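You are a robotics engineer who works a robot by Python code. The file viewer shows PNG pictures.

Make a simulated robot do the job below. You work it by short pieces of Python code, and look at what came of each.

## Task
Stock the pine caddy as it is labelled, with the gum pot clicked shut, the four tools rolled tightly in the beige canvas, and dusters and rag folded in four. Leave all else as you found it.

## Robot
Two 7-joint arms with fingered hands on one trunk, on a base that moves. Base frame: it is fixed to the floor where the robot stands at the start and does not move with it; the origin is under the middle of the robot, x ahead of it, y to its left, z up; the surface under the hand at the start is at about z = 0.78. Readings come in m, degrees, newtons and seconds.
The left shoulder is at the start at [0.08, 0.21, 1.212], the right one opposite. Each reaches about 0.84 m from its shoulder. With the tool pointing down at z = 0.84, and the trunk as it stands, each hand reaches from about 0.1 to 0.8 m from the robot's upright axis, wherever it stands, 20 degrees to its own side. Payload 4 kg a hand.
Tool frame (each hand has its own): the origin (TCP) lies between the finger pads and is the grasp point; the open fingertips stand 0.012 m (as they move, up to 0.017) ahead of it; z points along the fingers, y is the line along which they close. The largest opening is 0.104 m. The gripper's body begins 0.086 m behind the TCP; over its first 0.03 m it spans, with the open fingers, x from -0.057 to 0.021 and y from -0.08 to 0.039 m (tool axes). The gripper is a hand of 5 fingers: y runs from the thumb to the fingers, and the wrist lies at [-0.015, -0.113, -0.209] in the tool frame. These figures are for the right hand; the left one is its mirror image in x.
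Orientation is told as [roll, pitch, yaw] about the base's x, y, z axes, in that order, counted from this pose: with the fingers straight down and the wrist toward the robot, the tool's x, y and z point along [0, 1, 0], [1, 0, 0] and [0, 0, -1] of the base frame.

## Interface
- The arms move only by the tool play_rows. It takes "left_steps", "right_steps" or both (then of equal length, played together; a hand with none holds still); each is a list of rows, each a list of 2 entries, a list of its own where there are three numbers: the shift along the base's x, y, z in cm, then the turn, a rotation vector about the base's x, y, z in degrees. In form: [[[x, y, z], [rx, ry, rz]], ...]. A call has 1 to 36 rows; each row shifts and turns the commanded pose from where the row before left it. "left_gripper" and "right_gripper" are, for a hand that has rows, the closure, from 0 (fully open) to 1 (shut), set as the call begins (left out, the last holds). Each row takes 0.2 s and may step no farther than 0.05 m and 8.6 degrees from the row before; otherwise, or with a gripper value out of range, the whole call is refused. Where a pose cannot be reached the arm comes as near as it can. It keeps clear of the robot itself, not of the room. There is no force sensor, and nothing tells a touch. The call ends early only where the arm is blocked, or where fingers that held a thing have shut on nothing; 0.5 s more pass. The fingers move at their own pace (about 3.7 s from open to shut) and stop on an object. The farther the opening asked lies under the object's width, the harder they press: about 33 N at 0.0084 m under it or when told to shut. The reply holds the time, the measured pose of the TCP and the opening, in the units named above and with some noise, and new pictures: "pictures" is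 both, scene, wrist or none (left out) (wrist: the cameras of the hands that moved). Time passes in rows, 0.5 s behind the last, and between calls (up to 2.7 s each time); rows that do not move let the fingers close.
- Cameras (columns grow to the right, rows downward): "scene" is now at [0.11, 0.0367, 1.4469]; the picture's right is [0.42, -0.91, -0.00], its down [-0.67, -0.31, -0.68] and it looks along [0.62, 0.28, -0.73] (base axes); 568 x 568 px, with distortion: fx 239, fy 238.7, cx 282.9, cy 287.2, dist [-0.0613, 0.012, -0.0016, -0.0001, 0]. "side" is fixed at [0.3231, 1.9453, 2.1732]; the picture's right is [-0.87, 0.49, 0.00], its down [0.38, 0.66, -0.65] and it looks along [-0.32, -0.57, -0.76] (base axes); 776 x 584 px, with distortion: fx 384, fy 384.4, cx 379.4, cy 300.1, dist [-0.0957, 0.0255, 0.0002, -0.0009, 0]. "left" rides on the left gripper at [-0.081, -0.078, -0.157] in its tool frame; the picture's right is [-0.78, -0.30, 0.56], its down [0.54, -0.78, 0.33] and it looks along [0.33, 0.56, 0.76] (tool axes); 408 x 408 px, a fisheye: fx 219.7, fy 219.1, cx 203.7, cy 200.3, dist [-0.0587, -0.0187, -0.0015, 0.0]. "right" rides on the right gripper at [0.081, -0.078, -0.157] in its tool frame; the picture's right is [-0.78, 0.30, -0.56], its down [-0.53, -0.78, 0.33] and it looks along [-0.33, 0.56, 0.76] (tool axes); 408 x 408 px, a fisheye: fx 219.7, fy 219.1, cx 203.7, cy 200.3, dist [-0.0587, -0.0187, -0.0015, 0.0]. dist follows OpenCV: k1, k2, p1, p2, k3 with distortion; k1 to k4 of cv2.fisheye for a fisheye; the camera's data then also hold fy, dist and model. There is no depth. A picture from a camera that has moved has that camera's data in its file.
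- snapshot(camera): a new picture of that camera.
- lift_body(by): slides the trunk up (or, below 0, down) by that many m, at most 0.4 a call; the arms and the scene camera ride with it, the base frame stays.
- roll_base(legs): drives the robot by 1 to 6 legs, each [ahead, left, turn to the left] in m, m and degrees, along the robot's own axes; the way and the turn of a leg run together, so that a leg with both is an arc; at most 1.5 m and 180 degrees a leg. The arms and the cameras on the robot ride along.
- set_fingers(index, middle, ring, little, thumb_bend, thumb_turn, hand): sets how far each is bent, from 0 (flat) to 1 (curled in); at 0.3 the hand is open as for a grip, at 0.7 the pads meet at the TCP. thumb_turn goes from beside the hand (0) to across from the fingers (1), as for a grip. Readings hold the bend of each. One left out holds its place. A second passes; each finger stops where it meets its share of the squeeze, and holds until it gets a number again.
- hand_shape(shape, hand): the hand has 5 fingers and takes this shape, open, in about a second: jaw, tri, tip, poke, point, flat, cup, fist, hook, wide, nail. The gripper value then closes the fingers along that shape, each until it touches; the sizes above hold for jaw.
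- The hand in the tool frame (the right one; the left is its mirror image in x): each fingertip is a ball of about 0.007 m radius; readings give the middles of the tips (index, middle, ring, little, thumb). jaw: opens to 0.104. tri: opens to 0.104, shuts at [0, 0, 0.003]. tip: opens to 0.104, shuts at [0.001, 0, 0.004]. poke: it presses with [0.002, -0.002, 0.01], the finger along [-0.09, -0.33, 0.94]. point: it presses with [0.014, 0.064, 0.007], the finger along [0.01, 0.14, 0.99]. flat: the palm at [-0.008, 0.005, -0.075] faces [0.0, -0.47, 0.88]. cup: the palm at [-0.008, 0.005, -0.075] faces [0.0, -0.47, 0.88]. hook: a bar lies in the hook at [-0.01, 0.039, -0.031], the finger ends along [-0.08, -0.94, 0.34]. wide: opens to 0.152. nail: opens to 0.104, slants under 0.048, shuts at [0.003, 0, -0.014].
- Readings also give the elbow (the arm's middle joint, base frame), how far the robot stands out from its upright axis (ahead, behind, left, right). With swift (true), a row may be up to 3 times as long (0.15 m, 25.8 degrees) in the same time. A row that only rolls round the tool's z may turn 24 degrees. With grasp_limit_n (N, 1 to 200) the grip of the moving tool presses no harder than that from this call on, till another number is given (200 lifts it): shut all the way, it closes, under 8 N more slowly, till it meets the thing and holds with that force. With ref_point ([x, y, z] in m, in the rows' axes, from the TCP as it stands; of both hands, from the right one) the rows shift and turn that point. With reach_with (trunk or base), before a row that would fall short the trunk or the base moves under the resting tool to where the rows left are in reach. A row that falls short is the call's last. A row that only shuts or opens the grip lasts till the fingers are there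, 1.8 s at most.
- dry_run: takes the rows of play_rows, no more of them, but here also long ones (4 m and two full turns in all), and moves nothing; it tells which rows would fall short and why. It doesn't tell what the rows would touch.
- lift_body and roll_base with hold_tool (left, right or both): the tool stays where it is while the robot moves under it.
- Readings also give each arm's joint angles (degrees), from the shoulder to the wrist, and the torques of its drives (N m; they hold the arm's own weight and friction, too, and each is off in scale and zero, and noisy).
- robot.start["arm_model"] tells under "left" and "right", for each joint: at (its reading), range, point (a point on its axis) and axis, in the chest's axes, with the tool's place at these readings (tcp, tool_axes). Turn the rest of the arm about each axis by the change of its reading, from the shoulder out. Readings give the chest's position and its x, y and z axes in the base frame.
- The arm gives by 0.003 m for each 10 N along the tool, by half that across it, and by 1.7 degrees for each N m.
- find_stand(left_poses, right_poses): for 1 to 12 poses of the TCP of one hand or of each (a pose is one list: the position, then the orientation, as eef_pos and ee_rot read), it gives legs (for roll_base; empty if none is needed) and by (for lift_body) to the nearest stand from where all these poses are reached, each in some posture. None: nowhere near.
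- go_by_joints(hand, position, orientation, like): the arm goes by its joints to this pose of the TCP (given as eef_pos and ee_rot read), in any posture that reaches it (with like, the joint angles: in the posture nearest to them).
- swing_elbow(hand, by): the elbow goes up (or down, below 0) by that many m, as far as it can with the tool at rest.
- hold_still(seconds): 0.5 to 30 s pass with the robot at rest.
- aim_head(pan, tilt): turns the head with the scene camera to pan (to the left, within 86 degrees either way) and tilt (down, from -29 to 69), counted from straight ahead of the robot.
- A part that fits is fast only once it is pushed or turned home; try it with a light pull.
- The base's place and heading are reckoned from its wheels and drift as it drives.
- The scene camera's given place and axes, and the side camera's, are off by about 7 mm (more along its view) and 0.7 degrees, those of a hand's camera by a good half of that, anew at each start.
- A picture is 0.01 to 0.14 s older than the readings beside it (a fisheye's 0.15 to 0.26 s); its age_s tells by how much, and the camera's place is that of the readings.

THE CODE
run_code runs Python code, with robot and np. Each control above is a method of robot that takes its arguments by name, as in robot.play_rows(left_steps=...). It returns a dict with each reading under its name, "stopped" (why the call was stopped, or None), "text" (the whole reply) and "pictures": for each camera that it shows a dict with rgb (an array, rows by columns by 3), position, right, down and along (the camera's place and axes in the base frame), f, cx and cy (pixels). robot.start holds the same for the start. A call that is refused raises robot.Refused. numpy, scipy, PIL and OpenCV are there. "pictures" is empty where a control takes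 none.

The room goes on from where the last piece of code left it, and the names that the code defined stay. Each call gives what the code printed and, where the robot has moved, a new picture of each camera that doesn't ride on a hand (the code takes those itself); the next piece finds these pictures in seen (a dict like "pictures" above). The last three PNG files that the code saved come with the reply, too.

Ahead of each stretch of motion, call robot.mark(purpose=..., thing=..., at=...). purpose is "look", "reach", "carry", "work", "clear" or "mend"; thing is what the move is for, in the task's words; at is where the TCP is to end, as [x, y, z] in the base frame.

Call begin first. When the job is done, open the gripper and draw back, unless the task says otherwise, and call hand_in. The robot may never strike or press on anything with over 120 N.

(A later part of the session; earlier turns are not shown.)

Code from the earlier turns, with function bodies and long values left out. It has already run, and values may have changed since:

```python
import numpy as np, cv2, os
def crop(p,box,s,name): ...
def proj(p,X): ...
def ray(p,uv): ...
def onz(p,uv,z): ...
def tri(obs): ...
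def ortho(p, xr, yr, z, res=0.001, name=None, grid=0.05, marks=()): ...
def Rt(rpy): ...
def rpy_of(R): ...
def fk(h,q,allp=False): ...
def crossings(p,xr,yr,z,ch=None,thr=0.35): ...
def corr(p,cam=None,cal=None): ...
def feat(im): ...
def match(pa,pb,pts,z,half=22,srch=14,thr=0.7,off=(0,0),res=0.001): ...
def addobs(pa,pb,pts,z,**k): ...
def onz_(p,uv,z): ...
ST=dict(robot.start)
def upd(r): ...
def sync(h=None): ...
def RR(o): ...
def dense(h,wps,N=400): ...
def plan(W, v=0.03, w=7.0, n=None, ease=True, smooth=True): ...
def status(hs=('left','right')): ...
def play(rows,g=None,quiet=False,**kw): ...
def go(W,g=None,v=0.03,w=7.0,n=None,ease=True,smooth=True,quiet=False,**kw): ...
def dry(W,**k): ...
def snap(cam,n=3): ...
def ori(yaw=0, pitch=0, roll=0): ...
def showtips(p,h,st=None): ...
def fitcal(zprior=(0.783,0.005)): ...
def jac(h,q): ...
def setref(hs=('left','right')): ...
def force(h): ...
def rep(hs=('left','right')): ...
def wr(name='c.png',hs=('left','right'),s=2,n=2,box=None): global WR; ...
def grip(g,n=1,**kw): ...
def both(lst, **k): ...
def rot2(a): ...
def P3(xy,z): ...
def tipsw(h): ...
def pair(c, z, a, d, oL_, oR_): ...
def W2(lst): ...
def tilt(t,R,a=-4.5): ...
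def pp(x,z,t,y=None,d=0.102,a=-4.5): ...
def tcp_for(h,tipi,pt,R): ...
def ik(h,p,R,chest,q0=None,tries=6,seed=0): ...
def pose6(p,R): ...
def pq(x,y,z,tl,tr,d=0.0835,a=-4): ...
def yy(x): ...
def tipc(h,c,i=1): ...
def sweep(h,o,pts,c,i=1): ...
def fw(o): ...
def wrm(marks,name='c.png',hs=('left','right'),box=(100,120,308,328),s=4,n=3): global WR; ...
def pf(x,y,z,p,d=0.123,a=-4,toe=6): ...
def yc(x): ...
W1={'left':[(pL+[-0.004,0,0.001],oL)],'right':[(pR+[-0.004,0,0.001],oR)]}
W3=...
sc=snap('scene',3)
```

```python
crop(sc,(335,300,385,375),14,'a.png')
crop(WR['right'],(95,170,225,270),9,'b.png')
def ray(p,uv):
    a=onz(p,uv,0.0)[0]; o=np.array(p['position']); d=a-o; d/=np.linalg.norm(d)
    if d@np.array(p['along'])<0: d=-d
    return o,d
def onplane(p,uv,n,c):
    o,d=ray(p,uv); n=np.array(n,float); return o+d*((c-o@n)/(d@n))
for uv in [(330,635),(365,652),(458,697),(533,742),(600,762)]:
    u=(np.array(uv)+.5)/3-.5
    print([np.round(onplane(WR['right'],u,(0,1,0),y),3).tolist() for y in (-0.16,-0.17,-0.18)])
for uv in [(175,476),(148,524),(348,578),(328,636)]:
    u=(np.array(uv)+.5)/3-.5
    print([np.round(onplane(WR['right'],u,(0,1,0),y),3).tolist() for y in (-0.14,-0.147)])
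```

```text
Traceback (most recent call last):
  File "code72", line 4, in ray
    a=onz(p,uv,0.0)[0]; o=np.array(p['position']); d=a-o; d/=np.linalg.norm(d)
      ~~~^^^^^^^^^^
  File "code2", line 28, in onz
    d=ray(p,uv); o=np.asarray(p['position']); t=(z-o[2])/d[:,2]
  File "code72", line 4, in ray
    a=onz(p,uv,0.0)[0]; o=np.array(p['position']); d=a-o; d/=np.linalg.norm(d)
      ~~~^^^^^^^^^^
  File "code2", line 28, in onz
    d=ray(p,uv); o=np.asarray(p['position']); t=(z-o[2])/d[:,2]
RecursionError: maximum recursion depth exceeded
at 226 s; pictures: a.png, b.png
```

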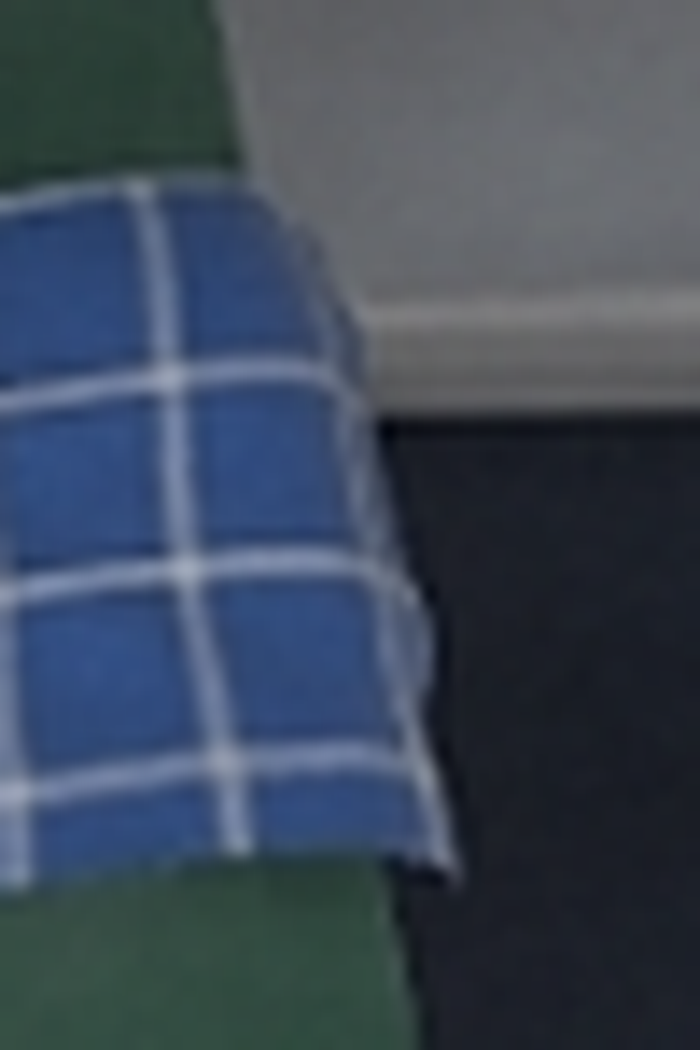

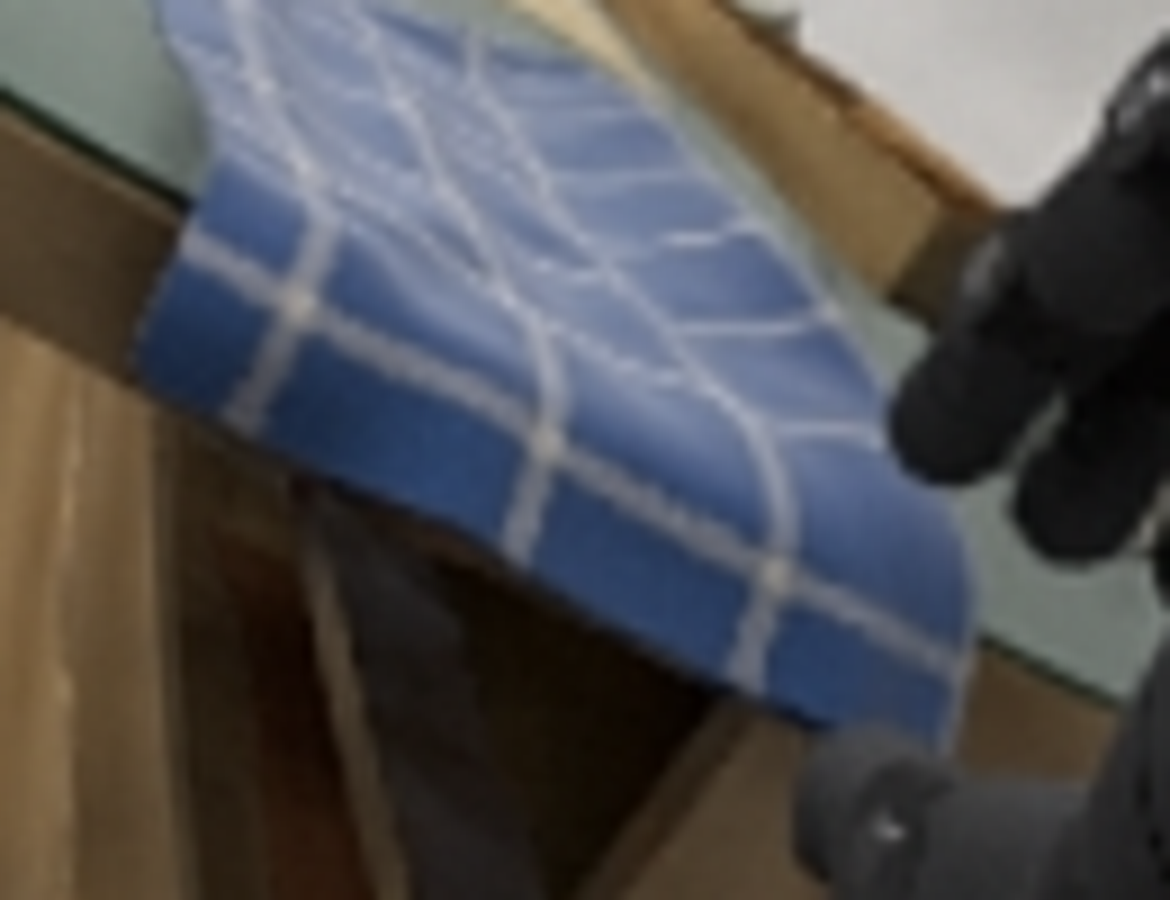

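```python
def ray(p,uv):
    uv=np.atleast_2d(np.asarray(uv,float)); D=np.asarray(p['dist'],float)
    a=(uv[:,0]-p['cx'])/p['f']; b=(uv[:,1]-p['cy'])/p['fy']
    if p['model']=='fisheye':
        td=np.hypot(a,b); th=td.copy()
        for i in range(30):
            F=th*(1+D[0]*th**2+D[1]*th**4+D[2]*th**6+D[3]*th**8)-td
            th=th-F/np.maximum(1+3*D[0]*th**2+5*D[1]*th**4+7*D[2]*th**6+9*D[3]*th**8,0.1)
        s=np.sin(th)/np.maximum(td,1e-9); v=np.stack([a*s,b*s,np.cos(th)],1)
    else:
        x,y=a.copy(),b.copy()
        for i in range(60):
            r2=x*x+y*y; k=1+D[0]*r2+D[1]*r2**2+D[4]*r2**3
            x,y=(a-2*D[2]*x*y-D[3]*(r2+2*x*x))/k,(b-D[2]*(r2+2*y*y)-2*D[3]*x*y)/k
        v=np.stack([x,y,np.ones_like(x)],1)
    d=v@np.stack([p['right'],p['down'],p['along']])
    return d/np.linalg.norm(d,axis=1,keepdims=True)
def onplane(p,uv,n,c):
    o=np.asarray(p['position']); d=ray(p,uv)[0]; n=np.array(n,float); return np.round(o+d*((c-o@n)/(d@n)),4)
def uc(box,s,uv): return (np.array(uv,float)+.5)/s-.5+np.array(box[:2])
X=np.array([0.46,-0.16,0.77]); print(onz(sc,proj(sc,X),0.77),onz(WR['right'],proj(WR['right'],X),0.77))
bs=(335,300); bw=(95,170)
for a,b in [((455,880),(135,360)),((425,770),(297,305)),((385,570),(545,447)),((345,395),(778,578)),((428,650),(517,562))]:
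    print(tri([(sc,uc(bs,14,a)),(WR['right'],uc(bw,9,b))]))
for b in [(0,92),(190,205),(985,635),(1120,708),(0,315),(130,385)]:
    print(onplane(WR['right'],uc(bw,9,b),(0.068,1,0),-0.140+0.068*0.305))
```

```text
[[ 0.46 -0.16  0.77]] [[ 0.46 -0.16  0.77]]
(array([ 0.3874, -0.1673,  0.7632]), [array([0. , 0.6]), array([1.3, 0.3])])
(array([ 0.4039, -0.1613,  0.7779]), [array([-0. ,  0.6]), array([1.2, 0.2])])
(array([ 0.4436, -0.1637,  0.7774]), [array([-0.1,  0.5]), array([1.1, 0.1])])
(array([ 0.4831, -0.1666,  0.7758]), [array([ 0.1, -0.2]), array([-0.5, -0. ])])
(array([ 0.4377, -0.176 ,  0.7636]), [array([ 0.3, -1.5]), array([-3.5, -0.5])])
[ 0.3569 -0.1435  0.7774]
[ 0.3872 -0.1456  0.7776]
[ 0.5315 -0.1554  0.7789]
[ 0.5645 -0.1576  0.7783]
[ 0.372  -0.1446  0.7507]
[ 0.3929 -0.146   0.7512]
at 226 s; pictures: none, as the robot has not moved
```

```python
o=ori(86,57)
def ye(x): return -0.140-0.068*(x-0.305)
x0=0.458; y0=ye(x0); print(y0)
S1=sweep('right',o,[(x0-0.003,y0-0.065,0.745),(x0,y0-0.012,0.741)],0.5,4)
S2=sweep('right',o,[(x0,y0-0.0105,0.770)],0.74,4)
S3=sweep('right',o,[(x0,y0-0.014,0.779)],1.0,4)
print([np.round(s[0],3) for s in S1+S2+S3])
dry({'right':S1+S2+S3})
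dry({'right':S1+S2+S3+[((0.46,-0.12,0.90),ori(80,50)),((0.48,-0.02,1.05),ori(45,45)),((0.60,0.16,1.10),ori(5,45)),((0.69,0.21,1.09),ori(-4,45)),((0.74,0.208,1.0),ori(-4,45)),((0.82,0.205,0.93),ori(-4,45)),((0.70,0.21,0.82),ori(-4,35))]})
```

```text
-0.150404
[array([ 0.456, -0.2  ,  0.775]), array([ 0.459, -0.147,  0.771]), array([ 0.459, -0.152,  0.789]), array([ 0.458, -0.163,  0.787])]
every row is in reach
right fingertips at the last pose, as now bent (base frame): [[0.454, -0.148, 0.801], [0.471, -0.149, 0.801], [0.488, -0.154, 0.803], [0.502, -0.164, 0.811], [0.458, -0.171, 0.767]]
right hand would fall short: row 8, 9, 10, 11, 12, 13, 14, 15, 16, 17, 18, 19 (row 8: the arm would meet the robot's body; short by 0.004 m and 1.0 degrees; another posture of the arm reaches the last pose; with reach_with the robot looks for a place from which the rows are in reach)
right fingertips at the last pose, as now bent (base frame): [[0.72, 0.215, 0.827], [0.719, 0.198, 0.827], [0.715, 0.181, 0.83], [0.709, 0.167, 0.841], [0.685, 0.212, 0.804]]
at 226 s; pictures: scene, side
```

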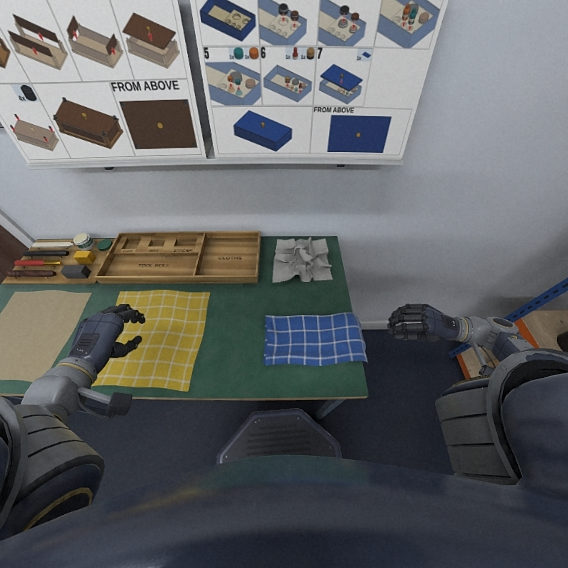

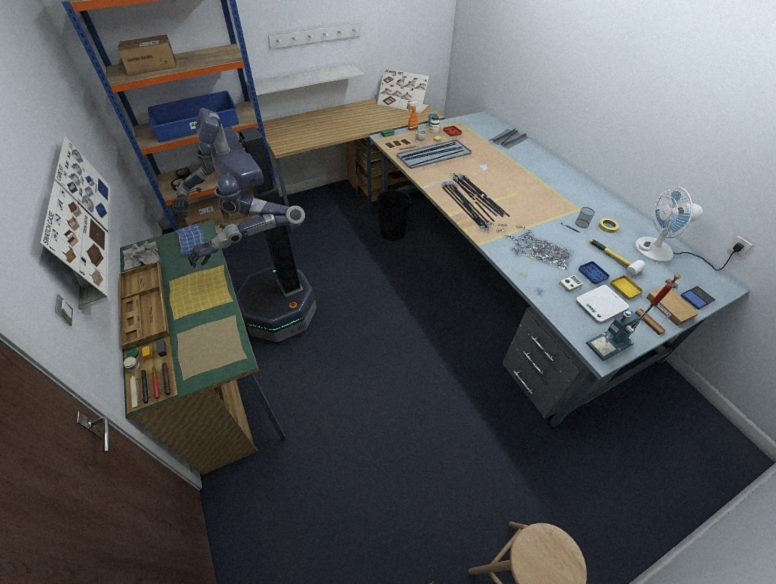

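```python
robot.mark(purpose='reach',thing='blue duster',at=[0.458,-0.163,0.787])
go({'right':S1},g={'right':0.5},v=0.015)
setref()
wrm([tipsw('right')[4]],hs=('right',),box=(90,150,270,310),s=6)
sc=snap('scene',3); crop(sc,(325,290,425,380),10,'a.png')
```

```text
right pos [0.4594, -0.1466, 0.7698] rot [0.1, -57.0, 86.1] gap 0.0518 err mm [ 0.3  0.1 -0.9] q [-96.1, -49.6, 69.4, 58.3, -28.9, 95.5, 55.5] tq [-0.44, -8.79, 3.53, 3.21, 1.19, 0.66, 0.02]
at 228 s; pictures: scene, side, c.png, a.png
```

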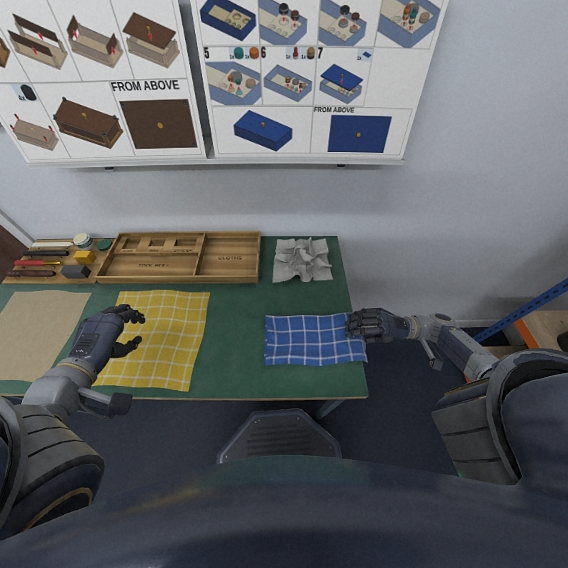

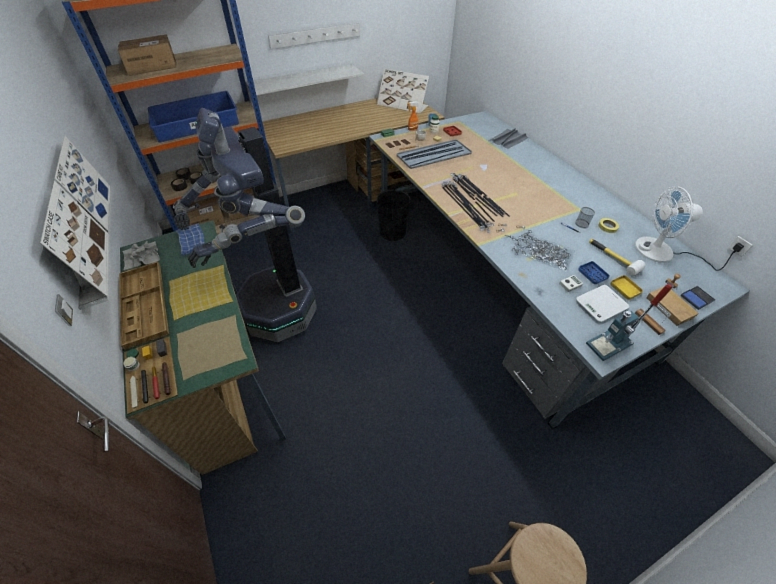

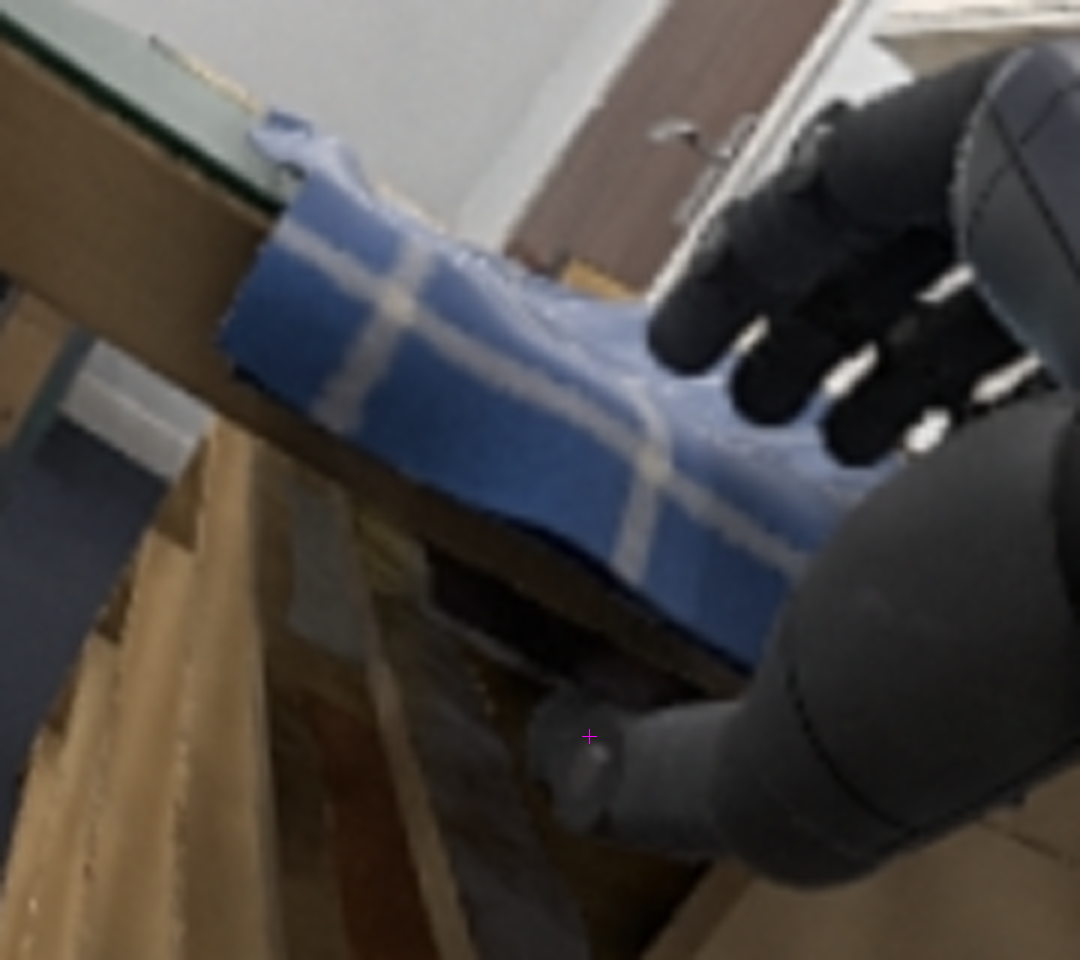

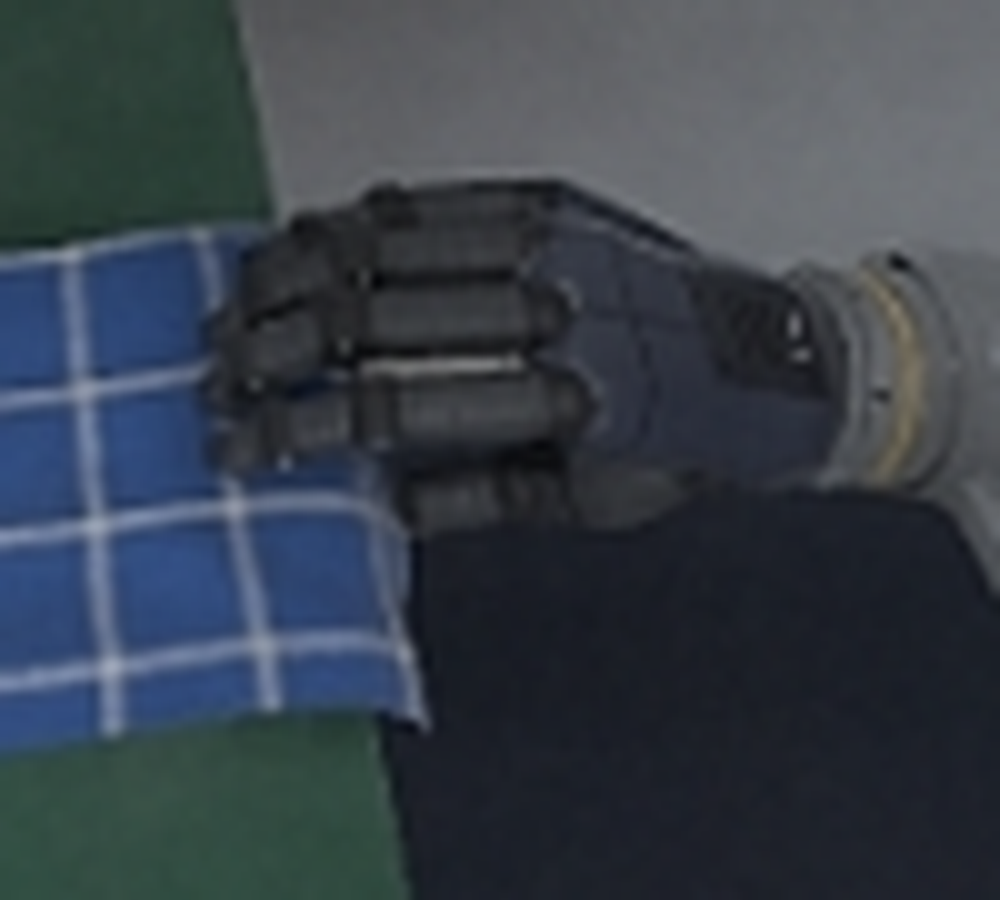

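```python
go({'right':S2},g={'right':0.74},n=5)
print(force('right'))
wrm([tipsw('right')[4]],hs=('right',),box=(90,150,270,310),s=6)
sc=snap('scene',3); crop(sc,(325,290,425,380),10,'a.png')
```

```text
STOPPED stopped in row 5 (right hand): the held thing left the tool; the commanded pose is now the measured one
right pos [0.4591, -0.1509, 0.7892] rot [-0.1, -57.1, 86.2] gap 0.0263 err mm [ 0.5  1.1 -0.1] q [-94.0, -51.0, 70.4, 61.9, -29.1, 95.3, 58.3] tq [-0.26, -8.39, 2.89, 2.69, 1.01, 0.53, -0.08]
Traceback (most recent call last):
  File "code77", line 1, in <module>
    go({'right':S2},g={'right':0.74},n=5)
    ~~^^^^^^^^^^^^^^^^^^^^^^^^^^^^^^^^^^^
  File "code8", line 53, in go
    def go(W,g=None,v=0.03,w=7.0,n=None,ease=True,smooth=True,quiet=False,**kw): return play(plan(W,v,w,n,ease,smooth),g,quiet,**kw)
                                                                                        ~~~~^^^^^^^^^^^^^^^^^^^^^^^^^^^^^^^^^^^^^^^^
  File "code8", line 50, in play
    raise RuntimeError('stopped')
RuntimeError: stopped
at 230 s; pictures: scene, side
```

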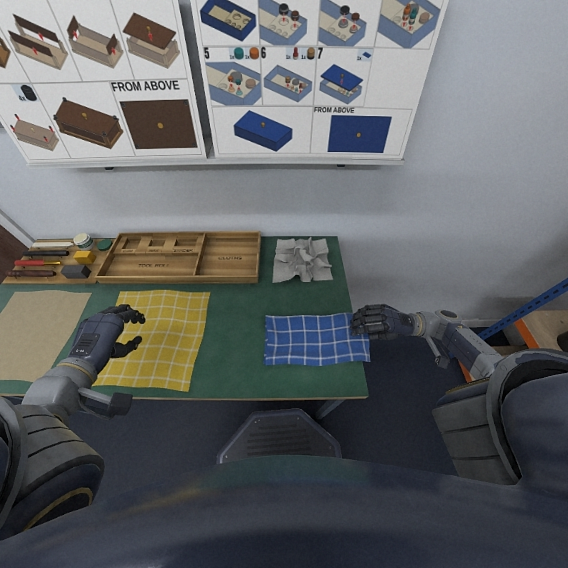

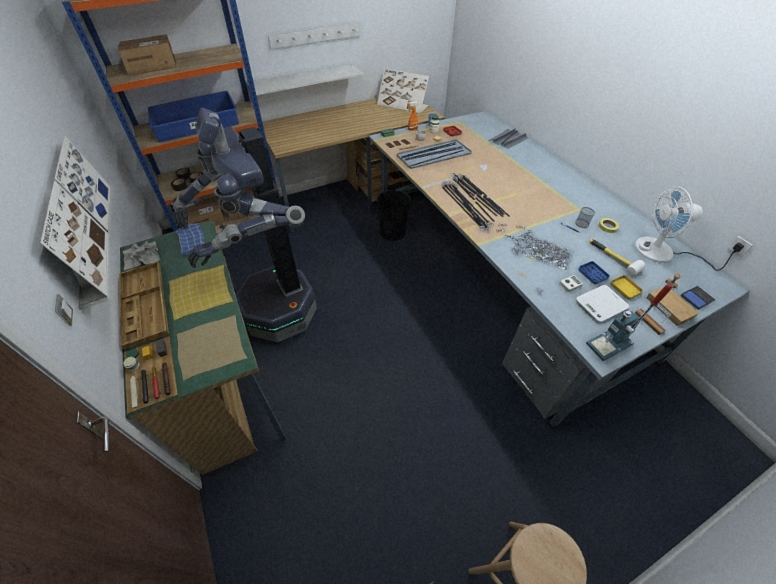

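```python
print(force('right'))
wrm([tipsw('right')[4]],hs=('right',),box=(90,150,270,310),s=6)
sc=snap('scene',3); crop(sc,(325,290,425,380),10,'a.png')
```

```text
[ 0.  -0.3  1.3]
at 230 s; pictures: c.png, a.png
```

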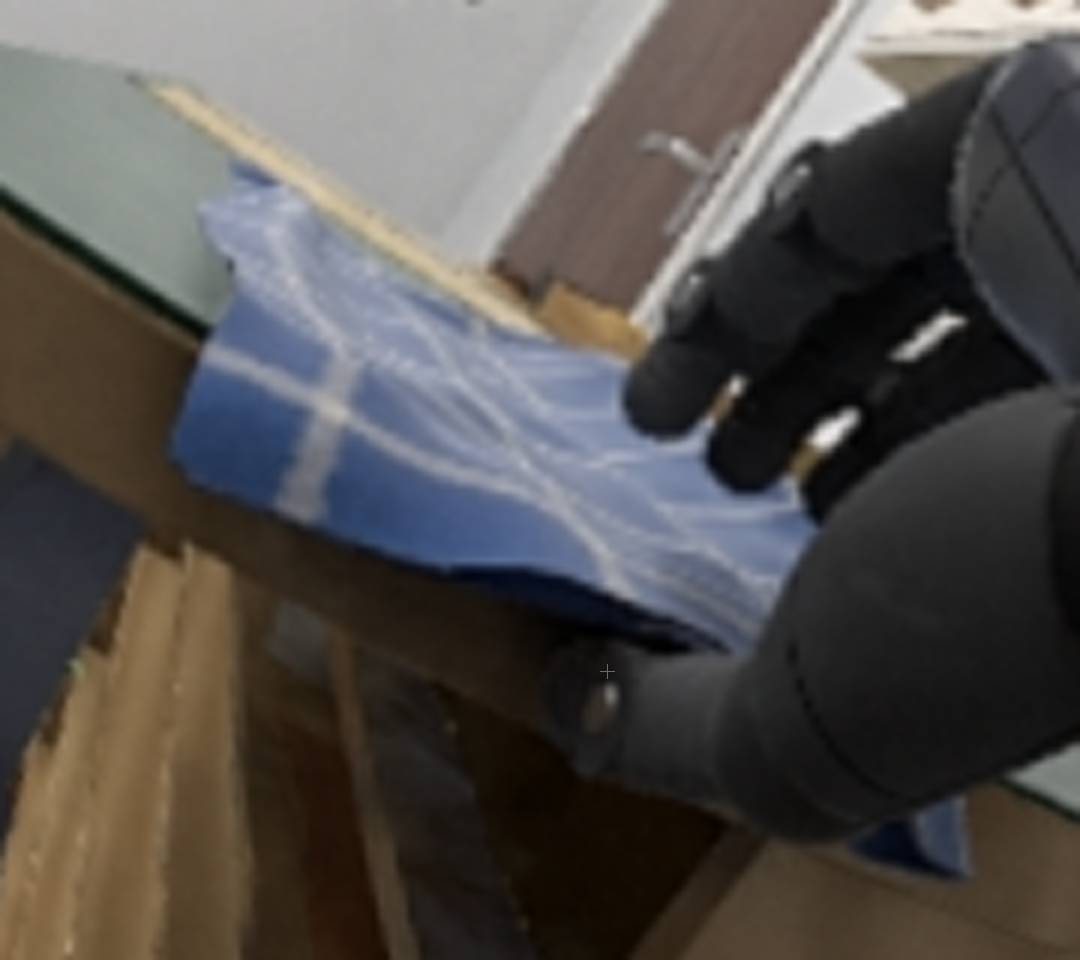

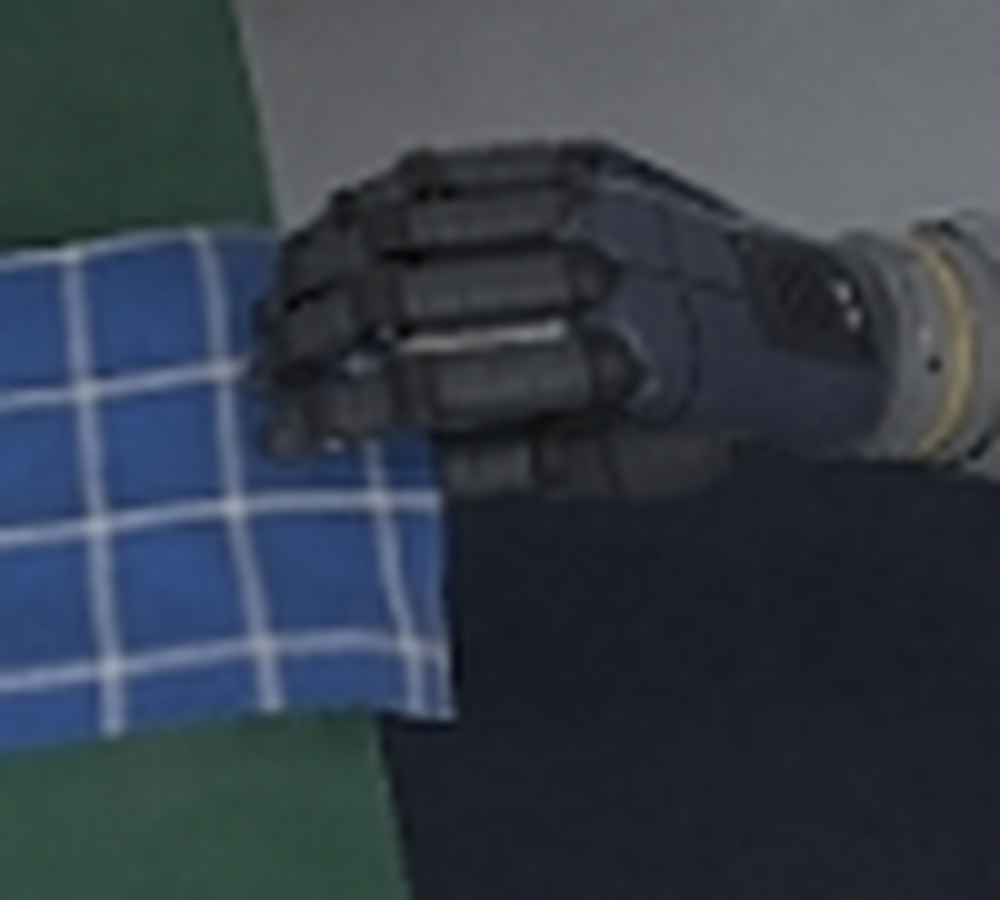

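```python
robot.mark(purpose='reach',thing='blue duster',at=[0.458,-0.163,0.787])
try:
    go({'right':S3},g={'right':1.0},n=5)
except RuntimeError: pass
C1=[((0.475,-0.13,0.88),ori(72,52)),((0.54,-0.08,0.99),ori(40,47)),((0.61,0.04,1.08),ori(10,45)),((0.655,0.205,1.10),ori(-4,45))]
L1=[((0.672,0.208,1.05),ori(-4,45)),((0.705,0.206,1.025),ori(-4,45)),((0.75,0.203,0.98),ori(-4,45)),((0.805,0.199,0.925),ori(-4,45)),((0.70,0.206,0.83),ori(-4,35))]
dry({'right':C1+L1})
wrm([tipsw('right')[4]],hs=('right',),box=(90,150,270,310),s=6)
```

```text
right pos [0.4582, -0.1643, 0.7872] rot [-0.1, -57.1, 86.2] gap 0.0014 err mm [ 0.1 -1.5  0.3] q [-94.6, -51.6, 70.8, 59.4, -28.6, 97.6, 57.6] tq [-0.61, -9.13, 2.85, 2.56, 0.81, 0.37, -0.1]
right hand would fall short: row 12, 13, 14, 15, 16, 17, 18, 19, 20 (row 12: joint 1, 7 at its end (1 is at the shoulder); short by 0.014 m and 2.0 degrees; another posture of the arm reaches the last pose; with reach_with the robot looks for a place from which the rows are in reach)
right fingertips at the last pose, as now bent (base frame): [[0.705, 0.212, 0.828], [0.7, 0.194, 0.827], [0.699, 0.178, 0.829], [0.692, 0.163, 0.841], [0.693, 0.207, 0.823]]
at 232 s; pictures: scene, side, c.png
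```

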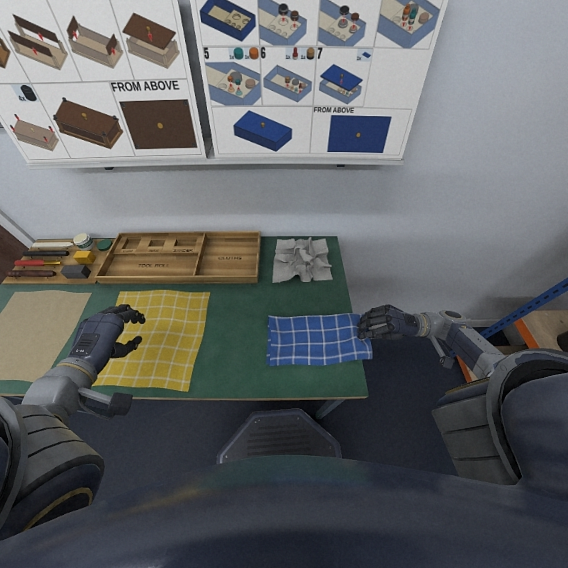

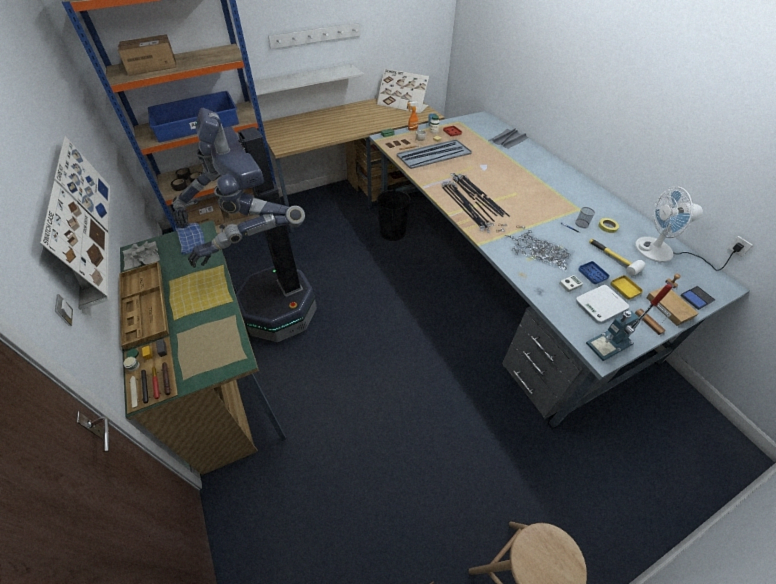

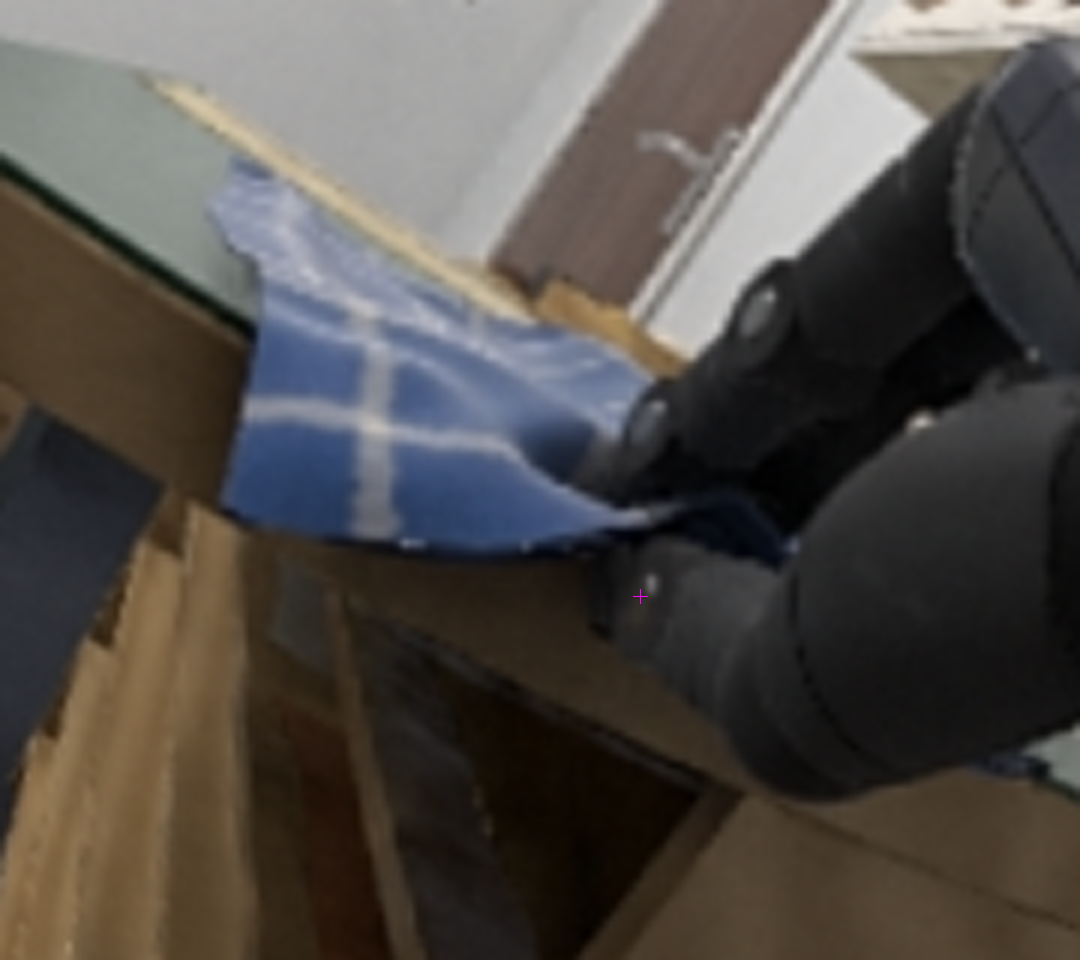

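```python
def dryt(W,**k):
    import io,contextlib
    b=io.StringIO()
    with contextlib.redirect_stdout(b): dry(W,**k)
    return b.getvalue().split('\n')[0]
for nm,C in {'a':[((0.48,-0.15,0.86),ori(62,52)),((0.53,-0.13,0.94),ori(15,50)),((0.60,-0.02,1.04),ori(0,50)),((0.655,0.205,1.10),ori(-4,45))],
 'b':[((0.48,-0.15,0.86),ori(62,55)),((0.53,-0.13,0.94),ori(15,60)),((0.60,-0.02,1.04),ori(5,60)),((0.655,0.205,1.10),ori(-4,60))],
 'c':[((0.48,-0.15,0.86),ori(62,52)),((0.56,-0.12,0.96),ori(25,50)),((0.63,0.0,1.06),ori(20,50)),((0.665,0.205,1.09),ori(-4,50))]}.items():
    print(nm,dryt({'right':C}))
    print(nm,dryt({'right':C+L1}))
```

```text
a every row is in reach
a every row is in reach
b every row is in reach
b every row is in reach
c right hand would fall short: row 12, 13, 14, 15, 16, 17 (row 12: joint 5 at its end (1 is at the shoulder); short by 0.005 m and 0.0 degrees; another posture of the arm reaches the last pose; with reach_with the robot looks for a place from which the rows are in reach)
c right hand would fall short: row 17, 18, 19, 20, 21, 22, 23, 24 (row 17: joint 5 at its end (1 is at the shoulder); short by 0.007 m and 1.0 degrees; another posture of the arm reaches the last pose; with reach_with the robot looks for a place from which the rows are in reach)
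at 232 s; pictures: scene, side
```

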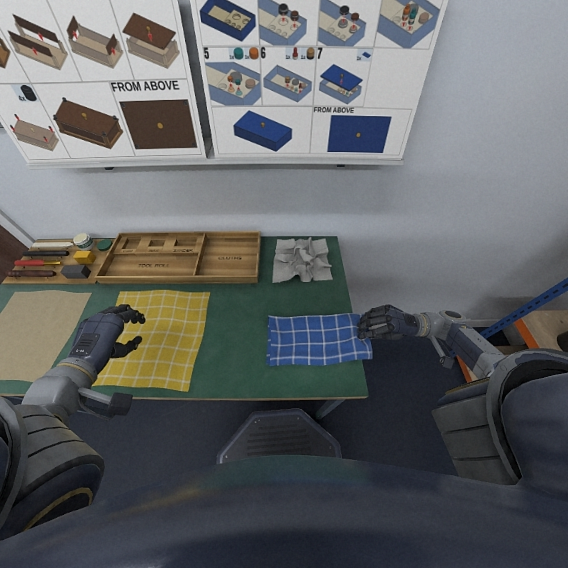

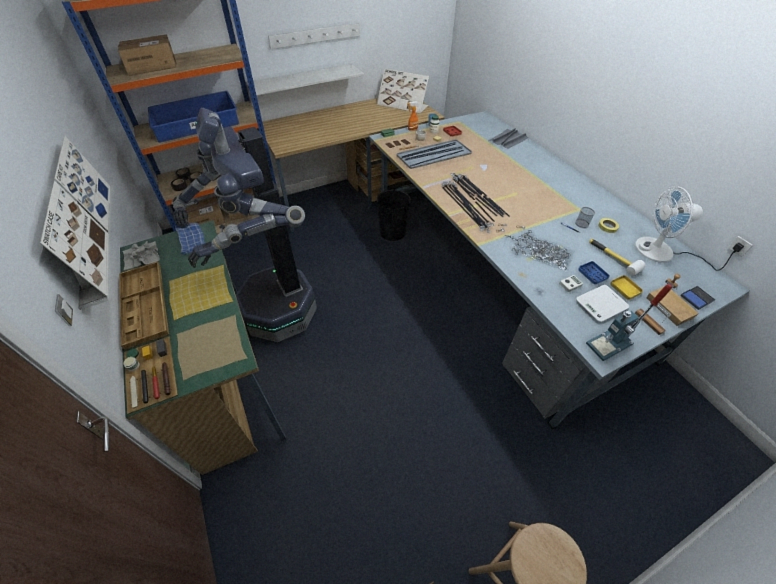

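```python
C=[((0.475,-0.145,0.88),ori(68,52)),((0.515,-0.125,0.99),ori(25,50)),((0.59,-0.02,1.07),ori(0,50)),((0.655,0.205,1.10),ori(-4,45))]
t=dryt({'right':C+L1}); print(t)
if not t.startswith('every'):
    C=[((0.48,-0.15,0.86),ori(62,52)),((0.53,-0.13,0.94),ori(15,50)),((0.60,-0.02,1.04),ori(0,50)),((0.655,0.205,1.10),ori(-4,45))]
robot.mark(purpose='carry',thing='blue duster',at=[0.655,0.205,1.10])
go({'right':C},v=0.03,w=6)
wr('c.png')
sc=snap('scene',3); crop(sc,(100,100,400,400),4,'a.png')
```

```text
right hand would fall short: row 14, 15, 16, 17, 18, 19, 20, 21, 22 (row 14: the arm would meet the robot's body; short by 0.028 m and 4.0 degrees; another posture of the arm reaches the last pose; with reach_with the robot looks for a place from which the rows are in reach)
right pos [0.6556, 0.2047, 1.0992] rot [0.0, -45.0, -4.2] gap 0.0 err mm [ 0.6 -0.3 -0.8] q [-85.6, 61.5, 47.0, 86.7, -88.1, -50.1, 29.7] tq [-0.29, 12.45, -5.24, 2.51, -0.54, 1.1, -0.01]
at 242 s; pictures: scene, side, c.png, a.png
```

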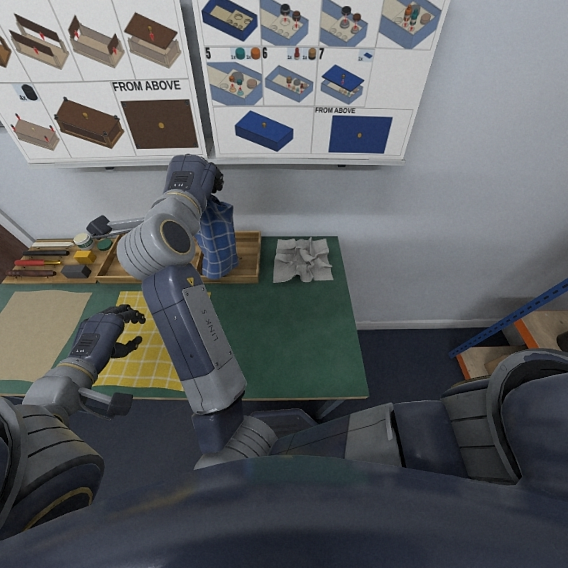

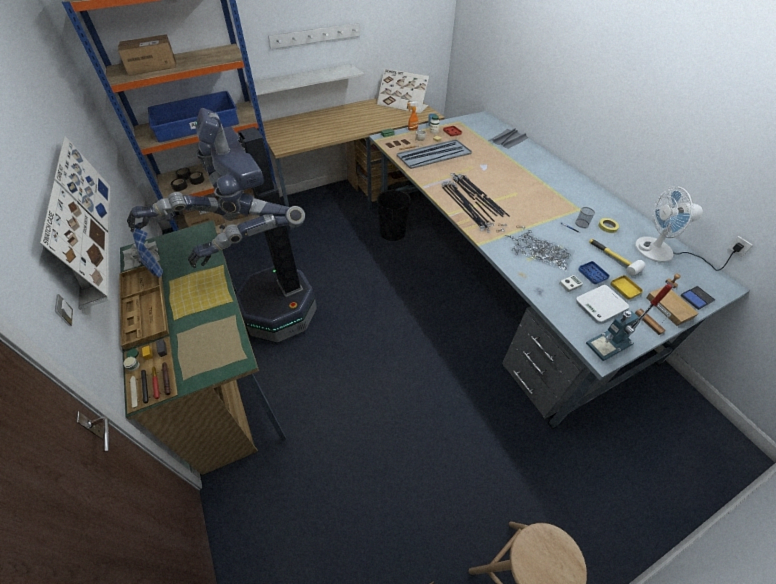

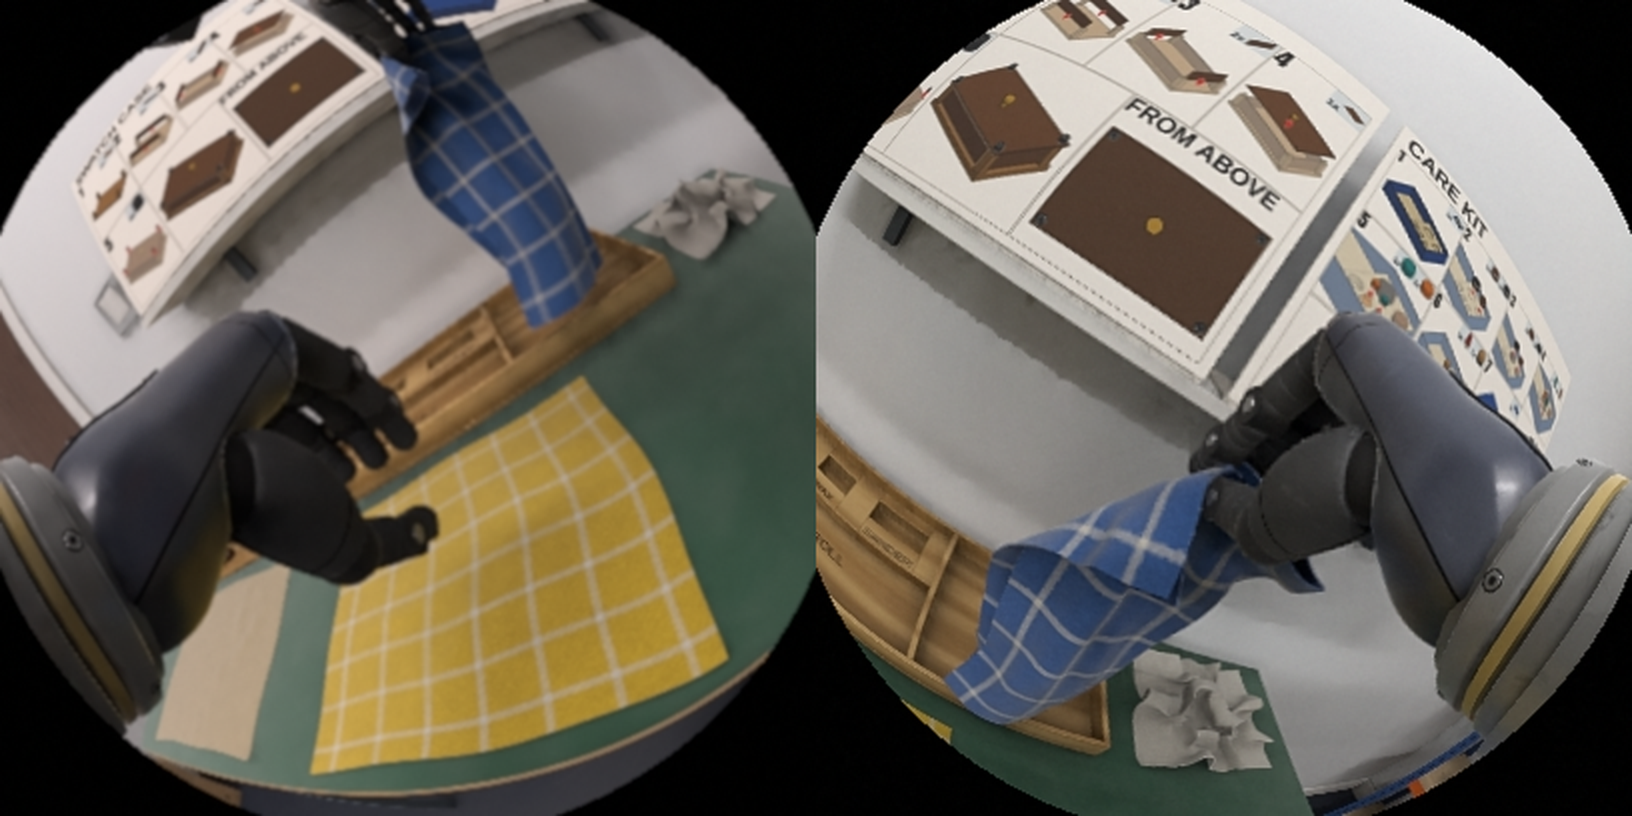

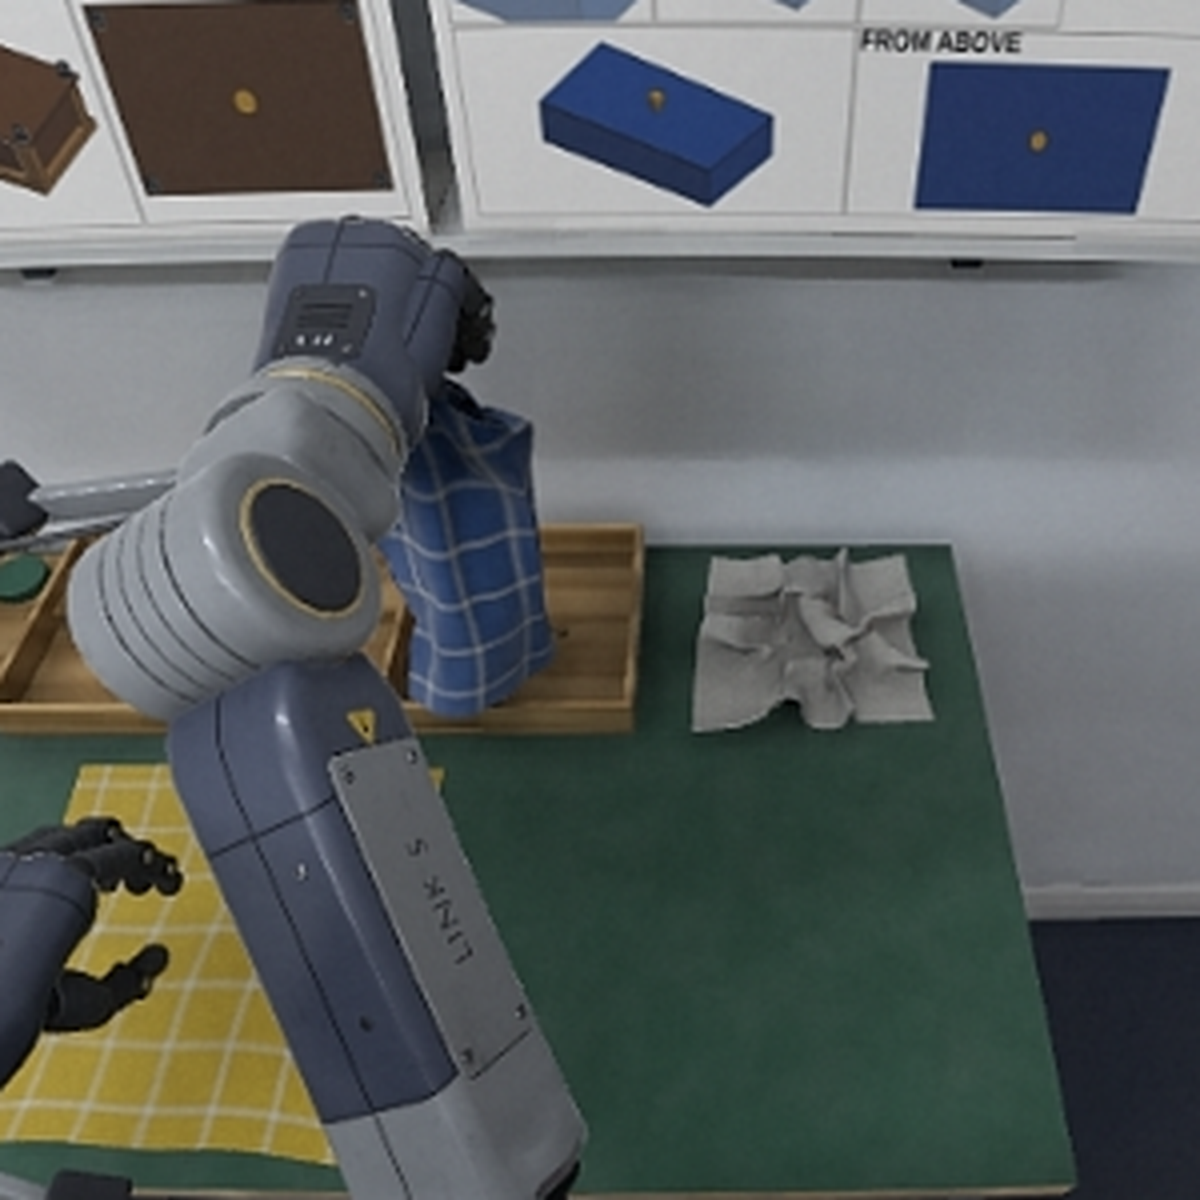

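```python
WR={h:snap(h,4) for h in WR}
crop(WR['left'],(170,0,350,180),6,'a.png'); crop(WR['right'],(20,210,280,400),5,'b.png')
u=lambda a,b:uc((100,100),4,(a,b)); l=lambda a,b:uc((0,0),2,(a,b)); r=lambda a,b:uc((0,0),2,(a-816,b))
print('Lc',tri([(sc,u(410,697)),(WR['left'],l(532,327)),(WR['right'],r(945,682))]))
print('Rc',tri([(sc,u(552,655)),(WR['left'],l(600,265))]))
print('caddy near right top',tri([(sc,u(632,703)),(WR['right'],r(1110,742))]))
print('ledge gap',tri([(sc,u(432,232)),(WR['right'],r(1208,378))]))
for X in [(432,232),(432,245),(432,262)]: print(onplane(sc,u(*X),(1,0,0),0.745))
for X in [(1222,402),(1215,420)]: print(onplane(WR['right'],r(*X),(1,0,0),0.745))
```

```text
Lc (array([0.6482, 0.2675, 0.8388]), [array([0. , 0.4]), array([-0.7,  0.2]), array([ 0.7, -0.1])])
Rc (array([0.6894, 0.1681, 0.8301]), [array([0.4, 0.3]), array([-0.7, -0.1])])
caddy near right top (array([0.6531, 0.1108, 0.8149]), [array([-0. ,  0.1]), array([ 0. , -0.1])])
ledge gap (array([0.7541, 0.1986, 1.117 ]), [array([-0.4, -0.7]), array([-0.1,  1.2])])
[0.745  0.1959 1.12  ]
[0.745  0.1975 1.1129]
[0.745  0.1997 1.1034]
[0.745  0.1855 1.112 ]
[0.745  0.1817 1.0996]
at 242 s; pictures: a.png, b.png
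```

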